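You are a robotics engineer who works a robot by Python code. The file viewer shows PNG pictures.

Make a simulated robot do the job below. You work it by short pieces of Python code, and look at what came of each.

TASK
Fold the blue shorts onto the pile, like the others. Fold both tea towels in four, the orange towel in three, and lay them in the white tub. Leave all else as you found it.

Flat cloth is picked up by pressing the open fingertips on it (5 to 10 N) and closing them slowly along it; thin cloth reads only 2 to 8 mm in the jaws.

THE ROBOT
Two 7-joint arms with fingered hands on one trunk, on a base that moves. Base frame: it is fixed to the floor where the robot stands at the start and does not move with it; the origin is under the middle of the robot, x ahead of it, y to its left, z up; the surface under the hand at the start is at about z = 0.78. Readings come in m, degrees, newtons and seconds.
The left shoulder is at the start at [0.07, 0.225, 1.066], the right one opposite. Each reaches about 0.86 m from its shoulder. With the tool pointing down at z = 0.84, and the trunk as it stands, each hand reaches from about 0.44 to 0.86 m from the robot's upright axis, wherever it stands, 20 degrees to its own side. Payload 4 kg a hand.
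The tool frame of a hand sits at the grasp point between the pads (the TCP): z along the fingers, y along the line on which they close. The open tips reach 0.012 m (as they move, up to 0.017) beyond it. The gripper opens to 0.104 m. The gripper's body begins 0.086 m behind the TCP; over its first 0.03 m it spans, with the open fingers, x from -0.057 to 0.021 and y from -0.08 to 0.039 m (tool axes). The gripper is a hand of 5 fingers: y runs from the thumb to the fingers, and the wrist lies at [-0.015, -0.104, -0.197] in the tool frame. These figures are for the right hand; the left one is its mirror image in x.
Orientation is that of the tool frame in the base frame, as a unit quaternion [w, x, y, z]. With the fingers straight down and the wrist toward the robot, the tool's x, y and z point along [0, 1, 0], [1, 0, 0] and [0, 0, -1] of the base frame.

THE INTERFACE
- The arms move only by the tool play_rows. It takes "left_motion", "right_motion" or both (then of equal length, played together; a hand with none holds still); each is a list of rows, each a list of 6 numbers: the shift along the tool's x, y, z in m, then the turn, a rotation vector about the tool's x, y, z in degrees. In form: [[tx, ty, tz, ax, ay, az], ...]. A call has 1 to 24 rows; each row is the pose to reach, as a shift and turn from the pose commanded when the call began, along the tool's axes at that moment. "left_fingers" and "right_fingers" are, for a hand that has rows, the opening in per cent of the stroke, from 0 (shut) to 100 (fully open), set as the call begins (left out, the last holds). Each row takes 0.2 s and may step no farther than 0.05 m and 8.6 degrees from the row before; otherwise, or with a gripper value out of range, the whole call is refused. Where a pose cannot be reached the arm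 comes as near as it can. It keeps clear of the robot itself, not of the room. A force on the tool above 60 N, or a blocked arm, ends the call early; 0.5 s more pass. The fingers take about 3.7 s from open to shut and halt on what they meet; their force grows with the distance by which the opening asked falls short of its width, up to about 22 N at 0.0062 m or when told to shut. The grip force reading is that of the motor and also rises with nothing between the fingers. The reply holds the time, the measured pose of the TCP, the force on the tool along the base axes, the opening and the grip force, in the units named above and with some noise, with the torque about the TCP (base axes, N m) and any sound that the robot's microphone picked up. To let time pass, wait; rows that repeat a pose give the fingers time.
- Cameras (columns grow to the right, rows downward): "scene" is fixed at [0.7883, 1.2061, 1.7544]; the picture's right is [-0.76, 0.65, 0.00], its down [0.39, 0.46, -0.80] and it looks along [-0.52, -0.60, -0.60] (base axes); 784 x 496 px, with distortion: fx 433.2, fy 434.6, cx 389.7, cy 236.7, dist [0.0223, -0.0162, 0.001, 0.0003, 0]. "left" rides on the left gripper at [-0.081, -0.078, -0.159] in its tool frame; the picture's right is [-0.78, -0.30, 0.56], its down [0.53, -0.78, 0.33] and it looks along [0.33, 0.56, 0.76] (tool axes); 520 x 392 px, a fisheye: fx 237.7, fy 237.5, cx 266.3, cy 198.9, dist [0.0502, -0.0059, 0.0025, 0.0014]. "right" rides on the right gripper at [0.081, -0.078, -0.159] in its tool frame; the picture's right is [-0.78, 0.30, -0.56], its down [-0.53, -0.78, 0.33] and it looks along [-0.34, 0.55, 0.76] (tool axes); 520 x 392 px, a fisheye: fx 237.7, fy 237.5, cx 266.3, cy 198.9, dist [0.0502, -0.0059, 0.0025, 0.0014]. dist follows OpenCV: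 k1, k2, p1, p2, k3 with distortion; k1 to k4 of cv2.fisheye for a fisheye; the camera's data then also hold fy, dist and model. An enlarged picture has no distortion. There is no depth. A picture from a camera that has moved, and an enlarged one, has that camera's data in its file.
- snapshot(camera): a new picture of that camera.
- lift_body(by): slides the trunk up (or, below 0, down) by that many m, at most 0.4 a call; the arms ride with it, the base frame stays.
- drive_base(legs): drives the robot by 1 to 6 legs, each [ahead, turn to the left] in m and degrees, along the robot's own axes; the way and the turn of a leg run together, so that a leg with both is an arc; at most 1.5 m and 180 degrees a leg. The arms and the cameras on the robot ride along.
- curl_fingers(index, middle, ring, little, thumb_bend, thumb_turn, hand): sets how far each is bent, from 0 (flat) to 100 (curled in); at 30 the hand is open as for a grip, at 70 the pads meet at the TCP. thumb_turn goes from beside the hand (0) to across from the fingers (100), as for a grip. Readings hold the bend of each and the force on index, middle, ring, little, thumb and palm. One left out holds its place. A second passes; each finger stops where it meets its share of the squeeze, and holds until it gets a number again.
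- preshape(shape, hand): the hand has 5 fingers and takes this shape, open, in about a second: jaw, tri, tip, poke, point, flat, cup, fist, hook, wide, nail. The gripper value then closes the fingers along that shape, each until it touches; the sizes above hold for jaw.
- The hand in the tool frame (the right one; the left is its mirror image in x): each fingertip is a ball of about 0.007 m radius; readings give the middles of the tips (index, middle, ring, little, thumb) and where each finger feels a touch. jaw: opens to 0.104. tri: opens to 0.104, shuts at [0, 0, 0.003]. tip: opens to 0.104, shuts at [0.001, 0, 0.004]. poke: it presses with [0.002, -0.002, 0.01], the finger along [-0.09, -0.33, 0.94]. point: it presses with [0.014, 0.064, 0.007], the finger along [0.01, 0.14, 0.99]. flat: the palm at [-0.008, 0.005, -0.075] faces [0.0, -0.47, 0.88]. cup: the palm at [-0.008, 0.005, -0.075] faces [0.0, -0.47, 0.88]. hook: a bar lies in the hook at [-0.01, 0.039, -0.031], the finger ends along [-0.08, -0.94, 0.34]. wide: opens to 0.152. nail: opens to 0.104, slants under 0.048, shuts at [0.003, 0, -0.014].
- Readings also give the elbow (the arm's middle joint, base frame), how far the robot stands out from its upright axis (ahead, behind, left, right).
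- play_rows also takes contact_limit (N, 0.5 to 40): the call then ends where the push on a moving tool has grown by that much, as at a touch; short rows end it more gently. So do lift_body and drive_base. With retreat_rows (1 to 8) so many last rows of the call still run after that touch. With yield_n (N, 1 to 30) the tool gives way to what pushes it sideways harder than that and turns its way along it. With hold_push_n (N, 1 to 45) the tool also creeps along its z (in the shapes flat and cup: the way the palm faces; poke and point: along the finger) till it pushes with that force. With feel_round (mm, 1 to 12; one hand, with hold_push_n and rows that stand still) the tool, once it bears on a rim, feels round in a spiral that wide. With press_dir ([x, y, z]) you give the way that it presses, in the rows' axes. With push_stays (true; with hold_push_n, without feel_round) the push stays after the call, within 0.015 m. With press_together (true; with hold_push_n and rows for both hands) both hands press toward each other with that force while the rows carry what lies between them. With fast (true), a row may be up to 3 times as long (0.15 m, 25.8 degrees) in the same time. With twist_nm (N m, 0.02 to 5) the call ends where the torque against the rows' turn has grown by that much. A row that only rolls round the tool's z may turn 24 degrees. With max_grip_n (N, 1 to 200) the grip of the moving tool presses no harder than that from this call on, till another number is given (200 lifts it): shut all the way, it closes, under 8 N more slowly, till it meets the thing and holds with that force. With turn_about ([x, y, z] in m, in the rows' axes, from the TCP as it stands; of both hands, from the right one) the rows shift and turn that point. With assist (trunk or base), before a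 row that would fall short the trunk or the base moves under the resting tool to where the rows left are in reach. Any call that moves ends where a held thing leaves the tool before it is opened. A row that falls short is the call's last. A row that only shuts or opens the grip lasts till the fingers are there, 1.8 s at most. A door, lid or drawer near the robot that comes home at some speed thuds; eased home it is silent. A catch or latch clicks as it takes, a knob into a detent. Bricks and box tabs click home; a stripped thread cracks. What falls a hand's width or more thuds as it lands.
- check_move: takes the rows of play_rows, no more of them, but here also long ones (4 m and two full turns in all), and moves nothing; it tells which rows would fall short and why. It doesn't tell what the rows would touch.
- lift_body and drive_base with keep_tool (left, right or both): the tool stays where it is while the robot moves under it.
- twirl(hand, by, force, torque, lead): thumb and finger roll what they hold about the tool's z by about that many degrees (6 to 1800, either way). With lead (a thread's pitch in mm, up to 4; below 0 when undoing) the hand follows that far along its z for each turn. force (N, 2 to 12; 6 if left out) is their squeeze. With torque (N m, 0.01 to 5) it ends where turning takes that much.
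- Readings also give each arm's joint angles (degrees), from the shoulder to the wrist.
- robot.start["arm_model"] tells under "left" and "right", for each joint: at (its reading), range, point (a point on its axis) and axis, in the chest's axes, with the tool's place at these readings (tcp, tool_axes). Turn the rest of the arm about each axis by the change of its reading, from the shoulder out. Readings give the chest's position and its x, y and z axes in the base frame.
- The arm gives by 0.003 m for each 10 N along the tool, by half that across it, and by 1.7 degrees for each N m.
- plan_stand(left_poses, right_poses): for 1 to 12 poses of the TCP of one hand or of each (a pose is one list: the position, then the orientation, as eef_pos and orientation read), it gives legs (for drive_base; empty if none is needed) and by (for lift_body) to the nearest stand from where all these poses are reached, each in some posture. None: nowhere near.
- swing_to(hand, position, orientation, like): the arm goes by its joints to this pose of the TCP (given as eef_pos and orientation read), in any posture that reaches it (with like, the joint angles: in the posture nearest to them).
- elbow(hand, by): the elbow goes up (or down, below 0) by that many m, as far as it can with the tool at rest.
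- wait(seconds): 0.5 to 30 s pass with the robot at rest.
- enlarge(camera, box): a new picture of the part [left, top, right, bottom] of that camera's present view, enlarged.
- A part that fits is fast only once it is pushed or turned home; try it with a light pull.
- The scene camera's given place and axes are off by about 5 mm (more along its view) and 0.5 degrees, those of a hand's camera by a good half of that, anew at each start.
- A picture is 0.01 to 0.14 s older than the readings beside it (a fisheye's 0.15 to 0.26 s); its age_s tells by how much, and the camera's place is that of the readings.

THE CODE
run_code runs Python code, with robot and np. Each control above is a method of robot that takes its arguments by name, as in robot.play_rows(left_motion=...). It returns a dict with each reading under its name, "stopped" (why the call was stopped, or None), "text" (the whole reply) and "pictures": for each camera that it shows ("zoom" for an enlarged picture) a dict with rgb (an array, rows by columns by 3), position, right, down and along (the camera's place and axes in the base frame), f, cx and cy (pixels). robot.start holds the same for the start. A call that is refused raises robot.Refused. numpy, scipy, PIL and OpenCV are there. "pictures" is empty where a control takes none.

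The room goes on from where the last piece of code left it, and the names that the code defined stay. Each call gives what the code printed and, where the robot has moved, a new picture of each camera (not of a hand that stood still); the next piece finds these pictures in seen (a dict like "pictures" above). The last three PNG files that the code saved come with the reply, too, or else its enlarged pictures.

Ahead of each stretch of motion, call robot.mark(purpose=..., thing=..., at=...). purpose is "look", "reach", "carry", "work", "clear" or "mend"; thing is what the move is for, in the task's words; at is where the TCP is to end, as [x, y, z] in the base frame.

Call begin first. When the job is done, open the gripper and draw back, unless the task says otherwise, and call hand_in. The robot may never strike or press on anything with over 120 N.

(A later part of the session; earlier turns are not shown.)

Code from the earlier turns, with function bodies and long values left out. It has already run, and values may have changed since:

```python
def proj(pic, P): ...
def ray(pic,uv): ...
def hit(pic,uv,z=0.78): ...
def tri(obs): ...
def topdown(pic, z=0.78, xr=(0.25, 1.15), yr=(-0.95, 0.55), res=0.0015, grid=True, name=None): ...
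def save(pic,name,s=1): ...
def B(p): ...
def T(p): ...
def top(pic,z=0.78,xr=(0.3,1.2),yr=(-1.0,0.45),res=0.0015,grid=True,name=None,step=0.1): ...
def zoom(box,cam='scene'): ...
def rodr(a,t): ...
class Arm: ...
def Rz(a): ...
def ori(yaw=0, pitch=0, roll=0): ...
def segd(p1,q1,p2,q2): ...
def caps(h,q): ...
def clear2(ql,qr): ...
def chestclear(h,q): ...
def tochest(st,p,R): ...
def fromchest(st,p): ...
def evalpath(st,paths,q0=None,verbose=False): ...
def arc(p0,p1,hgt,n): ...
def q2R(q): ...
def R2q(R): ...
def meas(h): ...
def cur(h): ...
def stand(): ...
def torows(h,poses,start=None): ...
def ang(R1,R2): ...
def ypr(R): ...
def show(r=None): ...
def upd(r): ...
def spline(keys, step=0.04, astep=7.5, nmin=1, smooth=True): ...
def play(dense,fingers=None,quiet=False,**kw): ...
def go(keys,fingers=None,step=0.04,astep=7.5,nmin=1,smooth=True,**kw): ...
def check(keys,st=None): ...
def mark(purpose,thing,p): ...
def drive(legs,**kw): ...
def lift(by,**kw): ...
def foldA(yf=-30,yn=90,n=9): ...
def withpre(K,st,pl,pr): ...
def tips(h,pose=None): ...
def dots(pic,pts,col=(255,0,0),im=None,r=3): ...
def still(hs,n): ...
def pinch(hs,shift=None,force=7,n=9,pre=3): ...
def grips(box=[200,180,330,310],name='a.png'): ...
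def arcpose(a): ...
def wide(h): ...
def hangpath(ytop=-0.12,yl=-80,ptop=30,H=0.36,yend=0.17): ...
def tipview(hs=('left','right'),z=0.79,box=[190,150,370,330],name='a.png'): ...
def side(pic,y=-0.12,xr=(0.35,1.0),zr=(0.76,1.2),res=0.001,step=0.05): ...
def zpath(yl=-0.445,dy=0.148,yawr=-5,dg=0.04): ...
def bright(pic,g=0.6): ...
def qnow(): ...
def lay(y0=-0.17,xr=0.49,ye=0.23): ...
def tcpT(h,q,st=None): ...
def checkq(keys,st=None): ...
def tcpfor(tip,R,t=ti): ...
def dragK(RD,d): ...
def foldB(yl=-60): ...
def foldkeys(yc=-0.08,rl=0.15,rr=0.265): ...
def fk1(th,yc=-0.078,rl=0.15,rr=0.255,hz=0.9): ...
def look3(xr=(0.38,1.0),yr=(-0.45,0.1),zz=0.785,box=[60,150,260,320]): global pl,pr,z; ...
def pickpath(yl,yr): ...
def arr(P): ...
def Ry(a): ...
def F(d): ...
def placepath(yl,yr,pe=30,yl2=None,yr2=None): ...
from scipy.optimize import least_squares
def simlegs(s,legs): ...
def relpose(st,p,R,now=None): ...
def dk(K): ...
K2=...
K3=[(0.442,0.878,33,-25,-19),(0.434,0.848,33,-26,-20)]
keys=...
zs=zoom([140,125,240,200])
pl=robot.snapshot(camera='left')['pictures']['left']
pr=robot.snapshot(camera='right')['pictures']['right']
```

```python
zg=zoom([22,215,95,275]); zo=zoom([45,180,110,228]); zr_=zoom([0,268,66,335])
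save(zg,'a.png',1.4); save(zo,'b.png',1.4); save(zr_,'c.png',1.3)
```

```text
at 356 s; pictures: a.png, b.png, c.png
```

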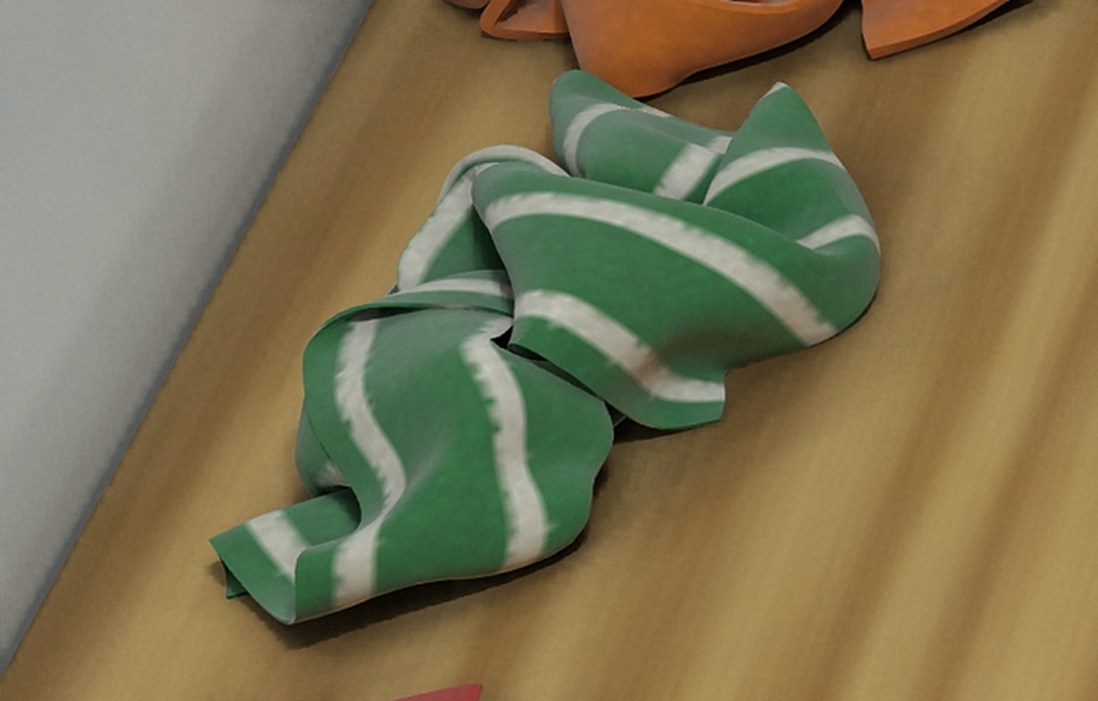

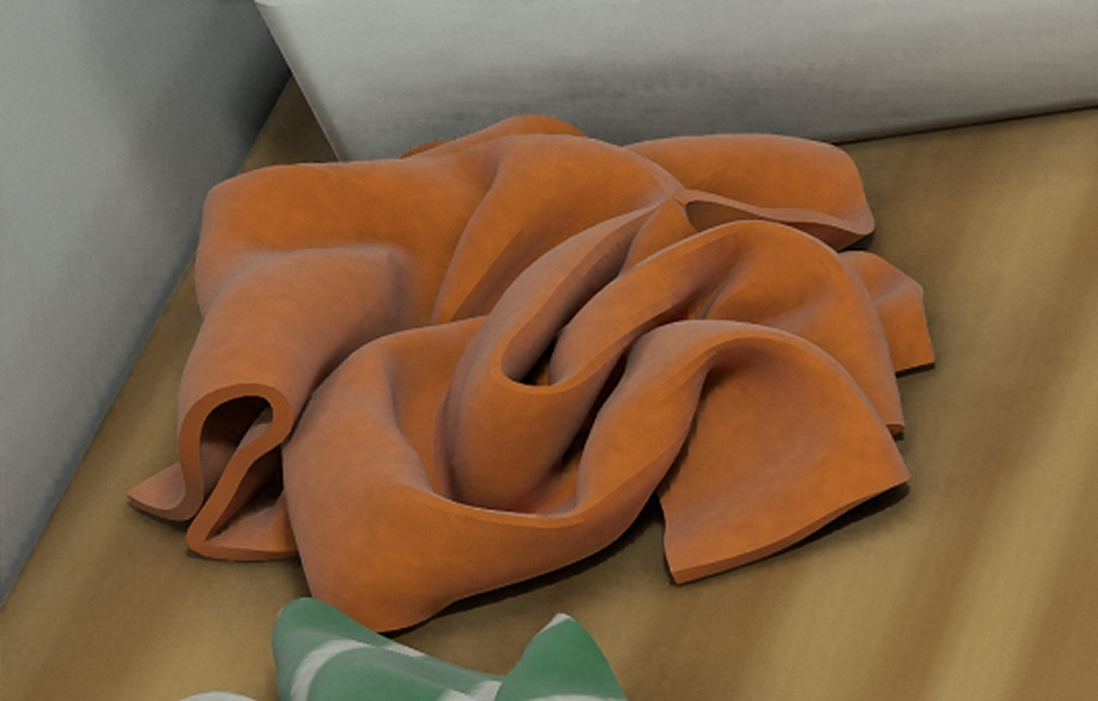

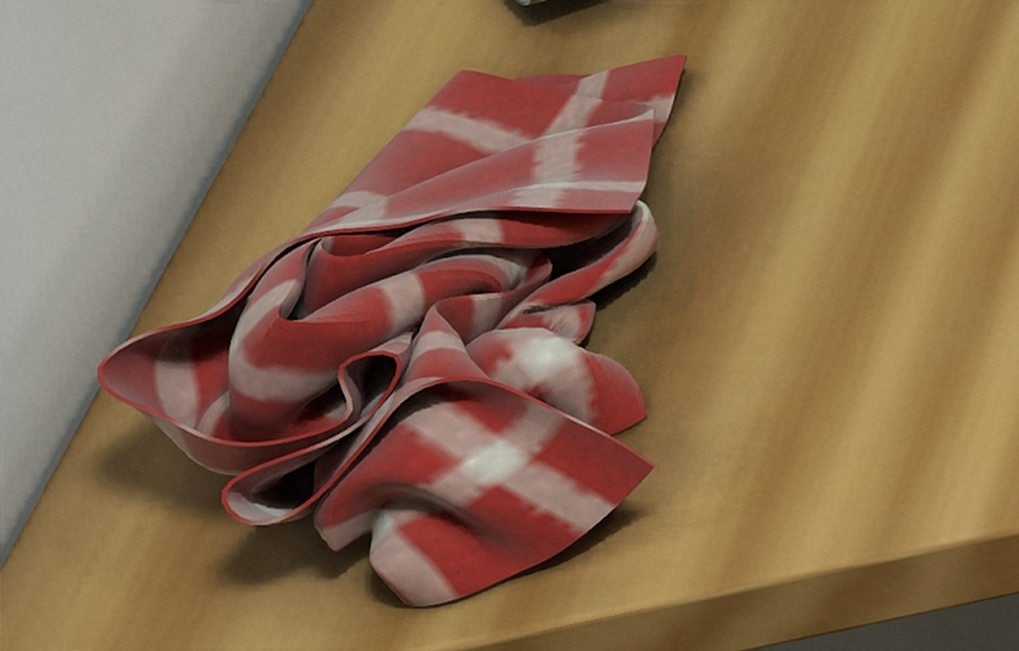

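```python
pts=[(655,467),(540,400),(450,378),(400,400),(310,505),(240,520),(225,490),(330,440),(400,380),(380,352),(340,372),(350,410),(270,442),(180,430),(100,375),(140,335),(220,310),(300,240),(450,212),(635,210)]
P=np.array([T(hit(zr_,(u/1.3,v/1.3),0.82)) for u,v in pts]); print('edge len',np.linalg.norm(np.diff(P,axis=0),axis=1).sum())
for uv in [(655,467),(635,210),(685,55),(463,70),(645,415)]:
    print(uv,[T(hit(zr_,(uv[0]/1.3,uv[1]/1.3),zz)).round(3) for zz in (0.783,0.81)])
save(top(zr_,0.8,(0.85,1.15),(-0.02,0.32),0.0004,step=0.05),'a.png')
now=stand(); ST=(0.28,0.02,4,1.13)
for a1 in (50,60,70,80):
    f=lambda v: (simlegs(now,[[0,a1],[v[0],v[1]],[0,v[2]]])-np.array(ST[:3]))*[1,1,0.01]
    s=least_squares(f,[0.2,0,-30]); print(a1,s.x.round(3))
f=lambda v: (simlegs(now,[[0,v[2]],[v[0],v[1]]])-np.array(ST[:3]))*[1,1,0.01]
s=least_squares(f,[0.2,-30,80]); print(s.x.round(3))
```

```text
edge len 0.540433047192182
(655, 467) [array([0.953, 0.243, 0.783]), array([0.934, 0.276, 0.81 ])]
(635, 210) [array([0.989, 0.113, 0.783]), array([0.969, 0.149, 0.81 ])]
(685, 55) [array([0.993, 0.032, 0.783]), array([0.973, 0.07 , 0.81 ])]
(463, 70) [array([1.063, 0.016, 0.783]), array([1.041, 0.055, 0.81 ])]
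(645, 415) [array([0.961, 0.218, 0.783]), array([0.942, 0.251, 0.81 ])]
50 [  0.222  42.419 -55.056]
60 [  0.219  22.419 -45.056]
70 [  0.217   2.419 -35.056]
80 [  0.218 -17.581 -25.056]
[  0.231 -67.693 105.056]
at 356 s; pictures: a.png
```

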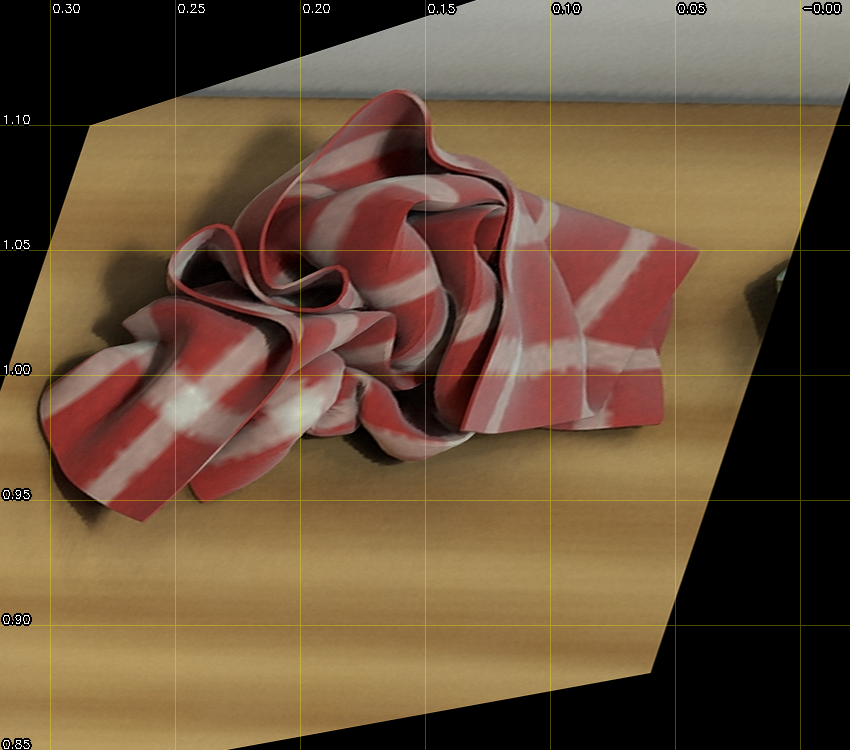

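```python
mark('reach','red tea towel',(0.95,0.26,0.80))
drive([[0,71],[0.217,0],[0,-34]])
keys={'left':[((0.87,0.28,0.93),ori(-15,5))],'right':[((0.87,0.05,0.93),ori(20,5))]}
print(checkq(keys))
```

```text
left p [0.7103 0.3023 1.0152] ypr [17.   9.8 -0.4] F [1.3 0.3 1.1] w 0.0462 gf 0.1 ff [0.0, 0.0, 0.0, 0.1, 0.0, 0.1] q [112, 69, -99, 141, 58, -87, 86] elb [0.44 0.56 1.18]
right p [0.8874 0.0335 1.0161] ypr [27.1  9.9 -0.1] F [ 0.2 -1.1 -0.2] w 0.0439 gf 0.1 ff [0.0, 0.1, 0.0, 0.0, 0.1, 0.0] q [73, 24, -57, 100, 47, -82, 39] elb [ 0.67 -0.3   1.05]
stand [0.279 0.022 3.663 1.13 ] t 362.2
(True, '')
at 362 s; pictures: scene, right, left
```

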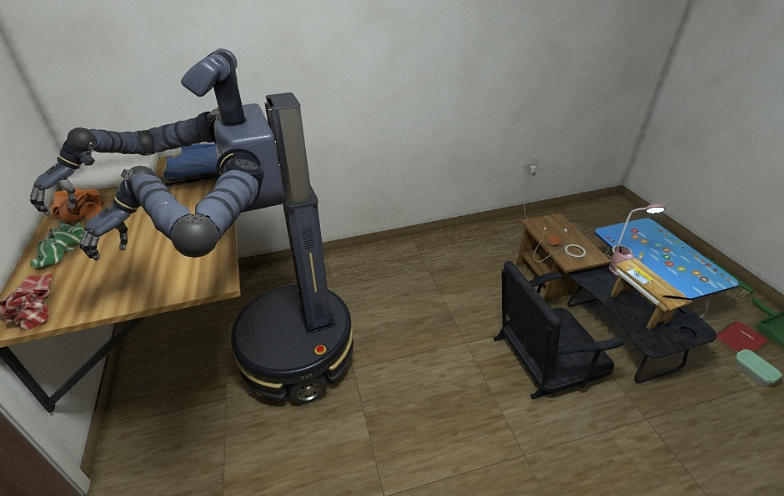

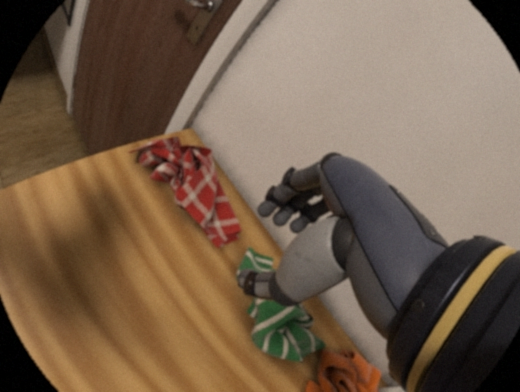

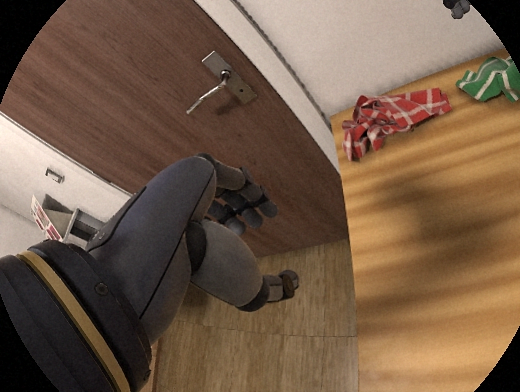

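```python
zl=zoom([335,70,460,180],'left'); zr=zoom([125,125,255,255],'right')
save(zl,'a.png',2); save(bright(zr,1.2),'b.png',2)
zs=zoom([150,130,240,195]); save(bright(zs,1.2),'c.png',1.2)
print(zl['rgb'].shape,zr['rgb'].shape)
```

```text
(520, 520, 3) (520, 520, 3)
at 362 s; pictures: a.png, b.png, c.png
```

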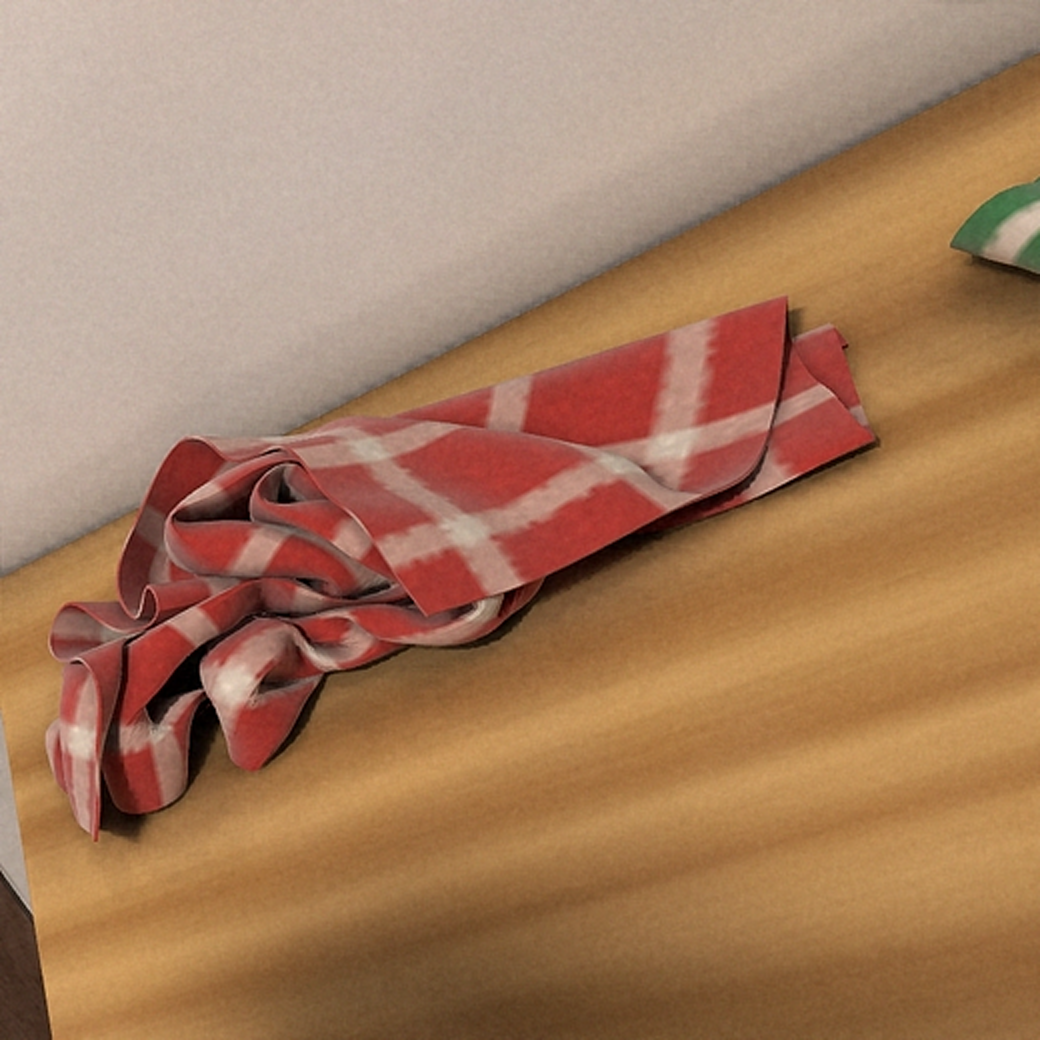

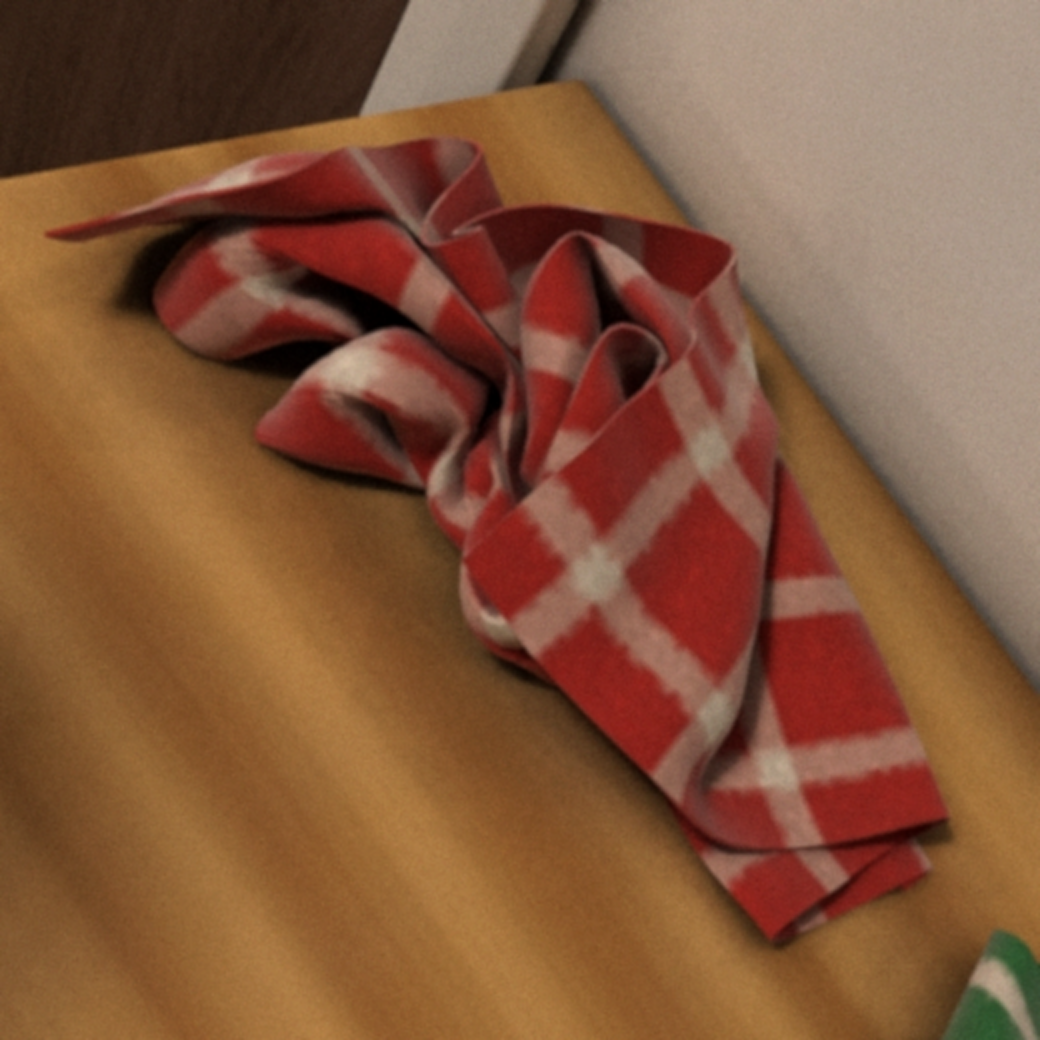

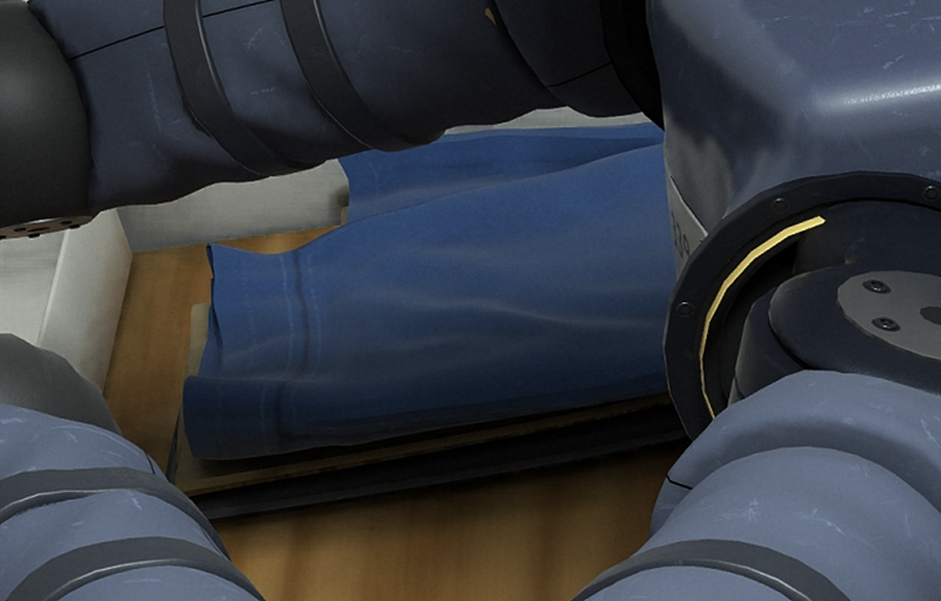

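```python
def t3(obs,name=''):
    P,e=tri([(p,(u/s,v/s)) for p,(u,v),s in obs]); print(name,T(P).round(4),np.round(e,4)); return T(P)
C1=t3([(zl,(97,838),2),(zr,(47,235),2)],'C1'); t3([(zl,(97,838),2),(zr,(47,235),2),(zr_,(655,467),1.3)],'C1s')
C2=t3([(zl,(425,614),2),(zr,(466,560),2)],'C2'); t3([(zl,(425,614),2),(zr,(466,560),2),(zr_,(635,210),1.3)],'C2s')
t3([(zl,(78,738),2),(zr,(232,182),2),(zr_,(490,462),1.3)],'cross near C1')
t3([(zl,(466,530),2),(zr,(598,575),2)],'cross near C2')
t3([(zl,(503,586),2),(zr,(520,640),2)],'edge2 stripe')
t3([(zl,(385,556),2),(zr,(543,490),2)],'edge1 stripe')
t3([(zl,(785,296),2),(zr,(947,820),2)],'fold far')
t3([(zl,(875,438),2),(zr,(778,940),2)],'fold near')
t3([(zl,(487,612),2),(zr,(490,625),2)],'under C2')
t3([(zl,(255,768),2),(zr,(257,435),2)],'knob')
t3([(zl,(365,447),2),(zr,(708,452),2)],'cross2')
t3([(zl,(615,463),2),(zr,(716,712),2)],'cross3')
print(T(zl['position']),T(zr['position']))
```

```text
C1 [0.9351 0.2656 0.8157] [0.0028 0.0028]
C1s [0.9394 0.2691 0.8071] [0.0035 0.0041 0.0029]
C2 [0.9641 0.1562 0.8253] [0.0031 0.0031]
C2s [0.9669 0.157  0.819 ] [0.0031 0.0044 0.0035]
cross near C1 [0.9779 0.2653 0.8188] [0.0032 0.0043 0.003 ]
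cross near C2 [0.9875 0.1382 0.829 ] [0.0035 0.0035]
edge2 stripe [0.9663 0.1351 0.8206] [0.0027 0.0027]
edge1 stripe [0.984  0.1603 0.8365] [0.0036 0.0036]
fold far [1.046  0.0391 0.808 ] [0.0031 0.0031]
fold near [0.9876 0.0413 0.7968] [0.004 0.004]
under C2 [0.9631 0.1415 0.8175] [0.0038 0.0038]
knob [0.9583 0.2147 0.7941] [0.0034 0.0034]
cross2 [1.0299 0.1523 0.84  ] [0.0022 0.0022]
cross3 [0.9998 0.0967 0.8172] [0.0033 0.0033]
[0.6342 0.1945 1.1593] [0.7577 0.0578 1.1595]
at 362 s; pictures: none, as the robot has not moved
```

```python
RL=ori(-8,45)
keys={'left':[((0.84,0.285,0.90),ori(0,32)),((0.912,0.272,0.828),RL)],'right':[((0.90,0.04,0.96),ori(27,15)),((0.915,0.055,0.91),ori(27,20))]}
print(checkq(keys))
go(keys,fingers={'left':32,'right':32})
zl=zoom([215,130,375,310],'left'); zr=zoom([110,110,300,300],'right'); zs=zoom([0,268,80,340])
save(dots(zl,tips('left')[[0,1,2,4]]),'a.png',2); save(bright(zr,1.2),'b.png',2); save(zs,'c.png',1.3)
```

```text
(True, '')
left p [0.9132 0.2702 0.8269] ypr [-8.2 44.8  0.3] F [2.8 1.1 0.8] w 0.0343 gf 0.1 ff [0.0, 0.0, 0.0, 0.1, 0.0, 0.0] q [70, 52, -107, 100, -38, -46, 123] elb [0.52 0.51 1.05]
right p [0.9162 0.0543 0.9101] ypr [27.1 19.8 -0.2] F [-0.2 -0.5  0.5] w 0.0316 gf 0.0 ff [0.0, 0.0, 0.0, 0.1, 0.1, 0.0] q [59, 24, -62, 98, 26, -62, 44] elb [ 0.64 -0.3   0.98]
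stand [0.279 0.021 3.681 1.13 ] t 364.7
at 365 s; pictures: scene, right, left, a.png, b.png, c.png
```

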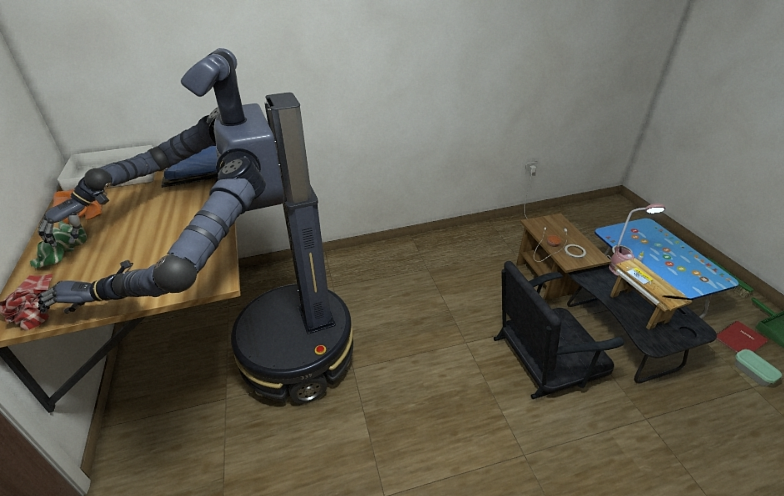

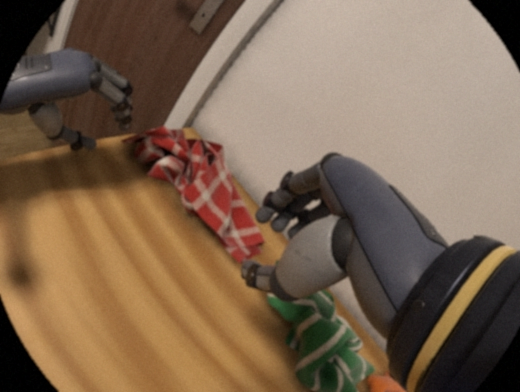

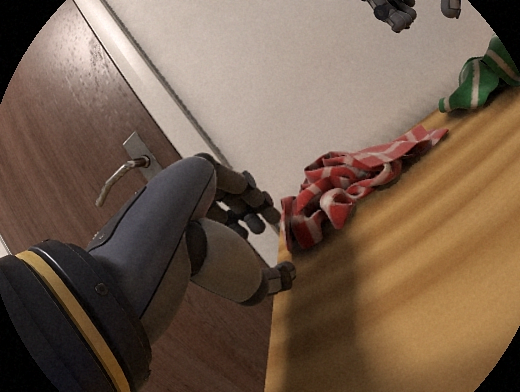

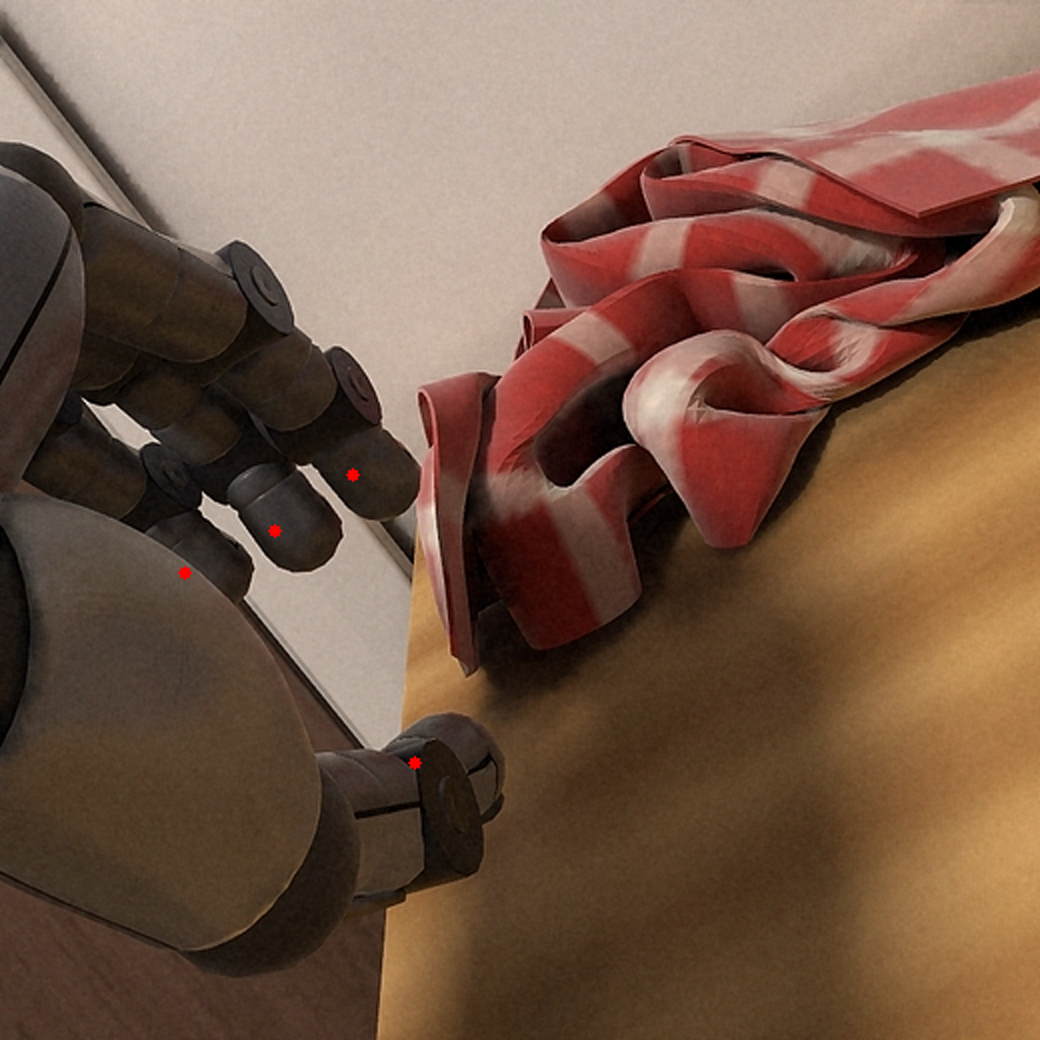

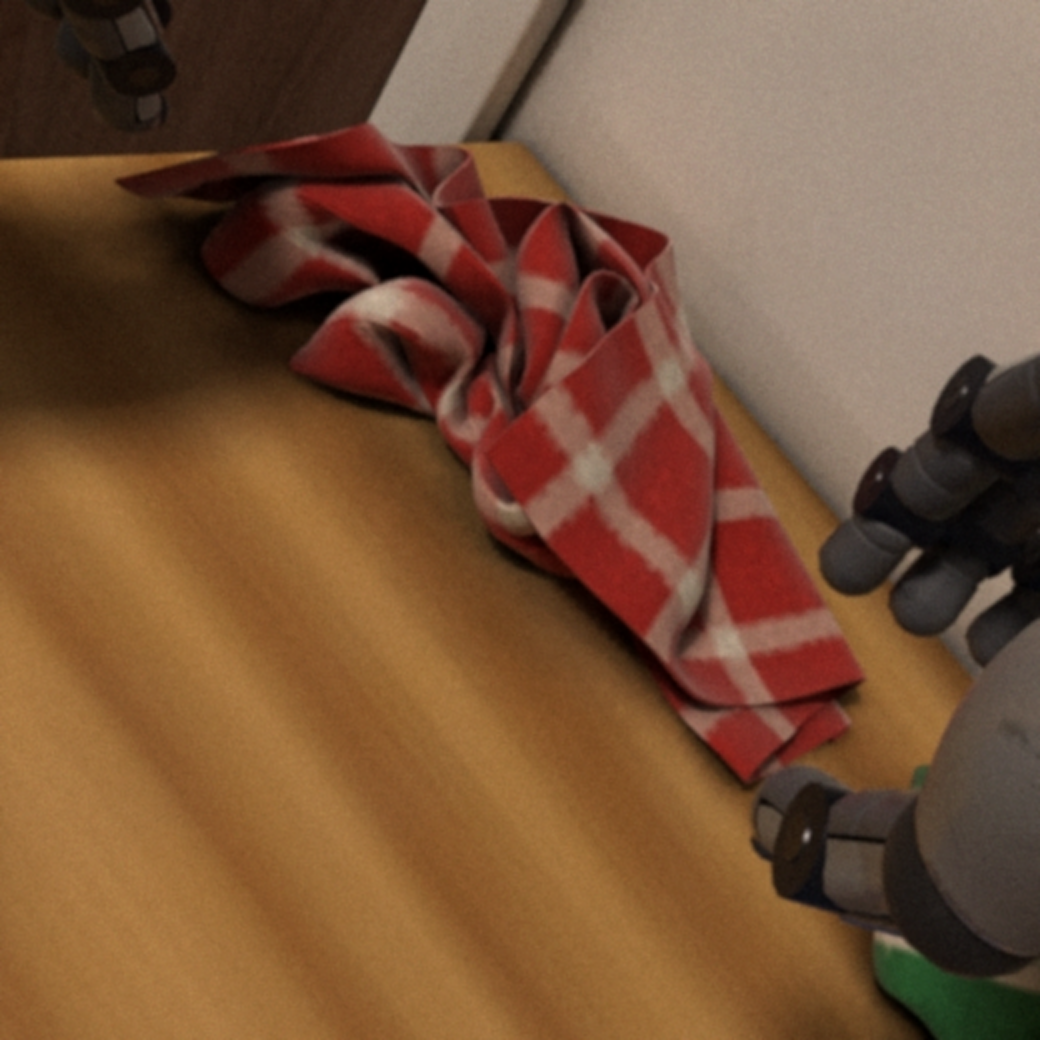

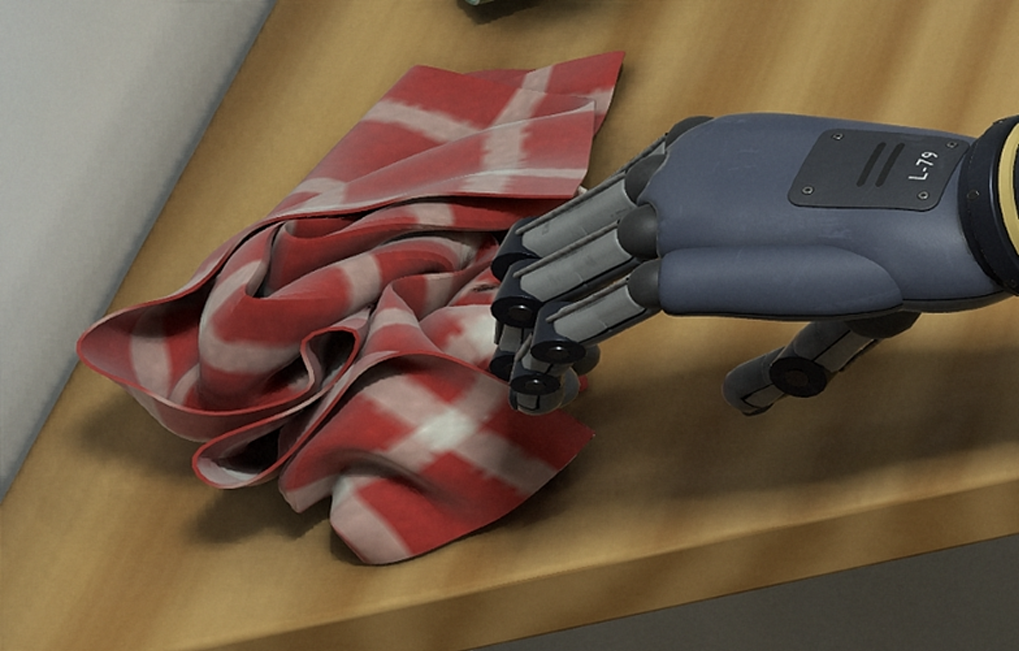

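```python
C1=t3([(zl,(468,672),2),(zr,(117,182),2)],'C1'); C1=t3([(zl,(468,672),2),(zr,(117,182),2),(zs,(597,428),1.3)],'C1s')
C2=t3([(zl,(920,214),2),(zr,(487,457),2)],'C2'); C2=t3([(zl,(920,214),2),(zr,(487,457),2),(zs,(577,195),1.3)],'C2s')
t3([(zl,(455,565),2),(zr,(232,152),2),(zs,(487,372),1.3)],'E stripe near C1')
t3([(zl,(928,138),2),(zr,(592,467),2)],'cross near C2')
t3([(zl,(1000,172),2),(zr,(537,527),2)],'edge2 stripe')
t3([(zl,(1017,205),2),(zr,(510,515),2)],'roll')
# flap plane from the scene rays: lower edge stripe
print(T(hit(zs,(540/1.3,487/1.3),0.795)), T(hit(zs,(400/1.3,560/1.3),0.783)))
print(tips('left'))
def tipsT(p,R,h,w):
    t=np.array([[0.006,0.007+w/2,0.004],[-0.011,0.007+w/2,0.004],[-0.027,0.008+w/2,0],[-0.042,0.01+w/2*0.9,-0.014],[0,-0.008-w/2,0.003]])
    if h=='left': t[:,0]*=-1
    return np.array(p)+t@R.T
```

```text
C1 [0.948  0.2744 0.7973] [0.0047 0.0047]
C1s [0.9388 0.2685 0.8041] [0.006  0.006  0.0022]
C2 [0.9732 0.1569 0.8126] [0.0032 0.0032]
C2s [0.9676 0.1563 0.8153] [0.0032 0.0047 0.0022]
E stripe near C1 [0.9601 0.2601 0.8213] [0.0123 0.0061 0.0079]
cross near C2 [0.9994 0.1409 0.8164] [0.0027 0.0027]
edge2 stripe [0.9798 0.1371 0.8063] [0.0002 0.0002]
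roll [0.9745 0.1419 0.8033] [0.0034 0.0034]
[0.9551 0.2779 0.795 ] [0.9971 0.2845 0.783 ]
[[0.9327 0.2615 0.8412]
 [0.934  0.2788 0.8409]
 [0.9332 0.2961 0.8441]
 [0.9294 0.3105 0.8542]
 [0.8981 0.2721 0.8079]]
at 365 s; pictures: none, as the robot has not moved
```

```python
def frame(y,z):
    z=np.array(z,float); z/=np.linalg.norm(z); y=np.array(y,float); y-=z*(y@z); y/=np.linalg.norm(y)
    return np.stack([np.cross(y,z),y,z],1)
RL=frame((0.35,0.62,0.68),(0.80,-0.08,-0.58))
print(ypr(RL)); pL=np.array([0.954,0.269,0.808])
print(tipsT(pL,RL,'left',0.033).round(3)); print('wrist',(pL+RL@np.array([0.015,-0.104,-0.197])).round(3),'cam',(pL+RL@np.array([-0.081,-0.078,-0.159])).round(3))
keys={'left':[(pL-0.032*RL[:,2],RL),(pL,RL)]}
print(checkq(keys))
go(keys,step=0.015,astep=7)
zl=zoom([215,150,355,310],'left'); zs=zoom([10,280,70,340])
save(zl,'a.png',1.6); save(zs,'c.png',1.1); save(bright(zoom([80,100,200,200],'right'),1.4),'b.png',1.6)
```

```text
[ 51.4  36.9 -42.9]
[[0.971 0.279 0.823]
 [0.965 0.292 0.814]
 [0.958 0.305 0.808]
 [0.942 0.318 0.808]
 [0.944 0.253 0.792]]
wrist [0.738 0.232 0.853] cam [0.813 0.17  0.898]
(True, '')
left p [0.9543 0.267  0.808 ] ypr [ 51.3  37.  -42.6] F [ 3.   2.3 -1.9] w 0.0343 gf 0.1 ff [0.0, 0.0, 0.0, 0.0, 0.0, 0.1] q [58, 37, -94, 88, -28, -71, 145] elb [0.56 0.45 0.98]
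right p [0.9159 0.0544 0.91  ] ypr [27.1 19.8 -0.2] F [-0.1 -0.7  0.2] w 0.0316 gf 0.1 ff [0.0, 0.0, 0.1, 0.0, 0.1, 0.1] q [59, 24, -62, 98, 26, -62, 44] elb [ 0.64 -0.3   0.98]
stand [0.279 0.021 3.681 1.13 ] t 367.5
at 368 s; pictures: scene, left, a.png, c.png, b.png
```

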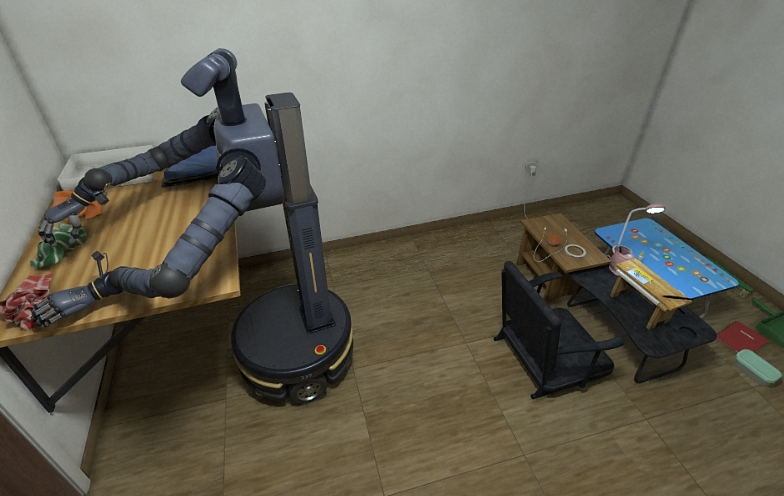

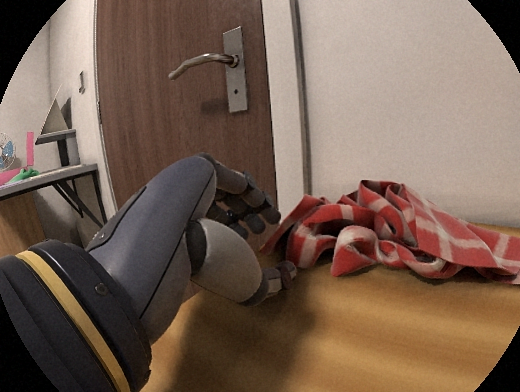

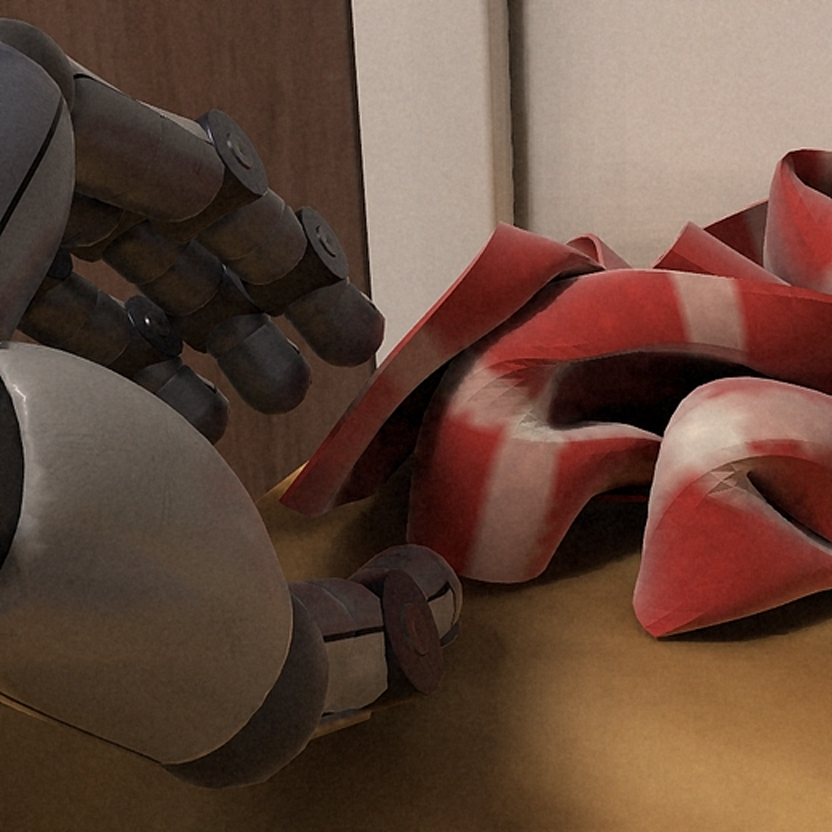

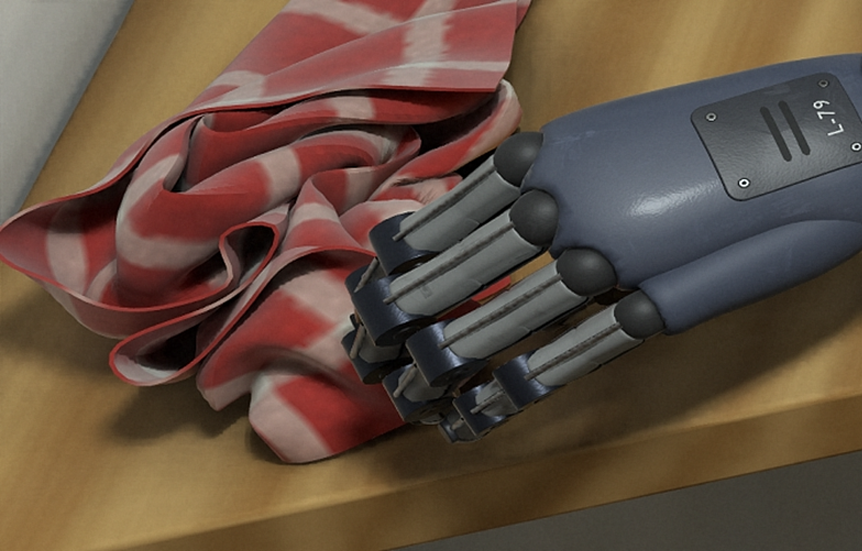

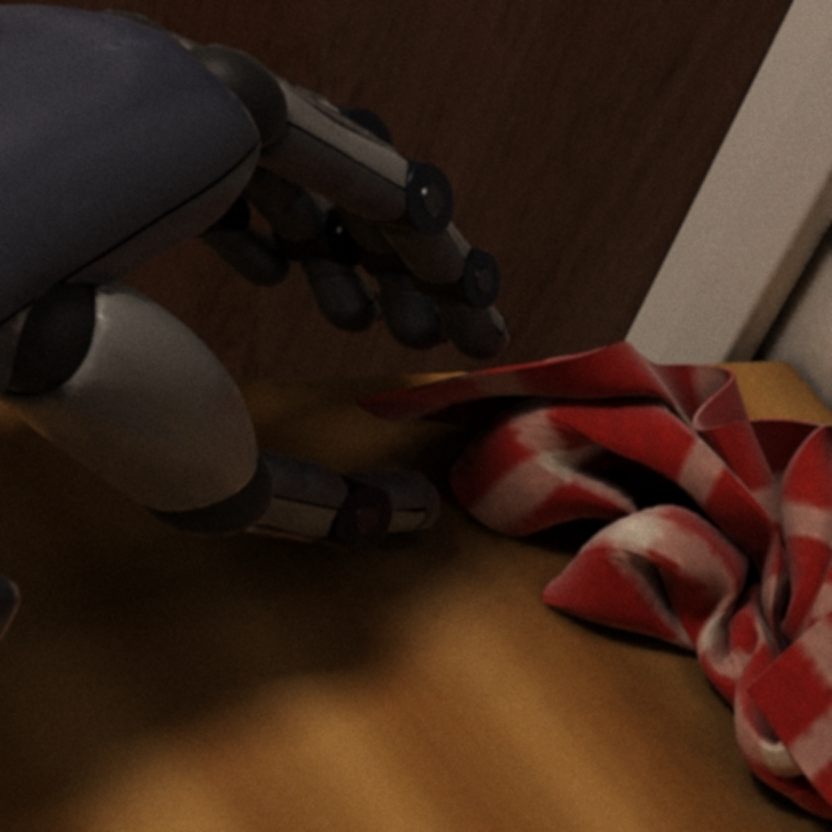

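```python
play(still(['left'],6),fingers={'left':0})
save(zoom([215,150,355,310],'left'),'a.png',1.4)
keys={'left':[((0.948,0.272,0.822),frame((0.6,0.35,0.68),(0.75,-0.15,-0.62))),((0.935,0.29,0.84),ori(-45,30))]}
print(checkq(keys))
go(keys,step=0.02)
zl=zoom([240,130,440,330],'left'); zs=zoom([0,268,80,340]); zr=zoom([110,110,300,300],'right')
save(zs,'c.png',1.1); save(np.hstack([zl['rgb'],bright(zr,1.3)]),'b.png',1.5)
```

```text
left p [0.9544 0.2673 0.8081] ypr [ 51.5  36.9 -42.9] F [ 3.3  2.3 -1.9] w 0.0 gf 21.7 ff [0.1, 0.1, 0.0, 0.1, 0.0, 0.1] q [58, 37, -94, 87, -28, -71, 145] elb [0.56 0.45 0.98]
right p [0.9159 0.0544 0.9101] ypr [27.1 19.8 -0.2] F [-0.2 -0.6  0.2] w 0.0316 gf 0.0 ff [0.0, 0.0, 0.0, 0.1, 0.1, 0.2] q [59, 24, -62, 98, 26, -62, 44] elb [ 0.64 -0.3   0.98]
stand [0.279 0.021 3.681 1.13 ] t 370.7
(True, '')
left p [0.9349 0.2881 0.8389] ypr [-45.2  29.9   0.1] F [1.3 0.3 0.3] w 0.0 gf 22.4 ff [0.0, 0.0, 0.1, 0.0, 0.2, 0.0] q [48, 46, -50, 73, -66, 37, 120] elb [0.51 0.49 0.98]
right p [0.9162 0.0543 0.91  ] ypr [27.1 19.8 -0.2] F [ 0.1 -0.3 -0.1] w 0.0316 gf 0.1 ff [0.0, 0.1, 0.1, 0.1, 0.0, 0.1] q [59, 24, -62, 98, 26, -62, 44] elb [ 0.64 -0.3   0.98]
stand [0.279 0.021 3.688 1.13 ] t 374.2
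at 374 s; pictures: scene, left, a.png, c.png, b.png
```

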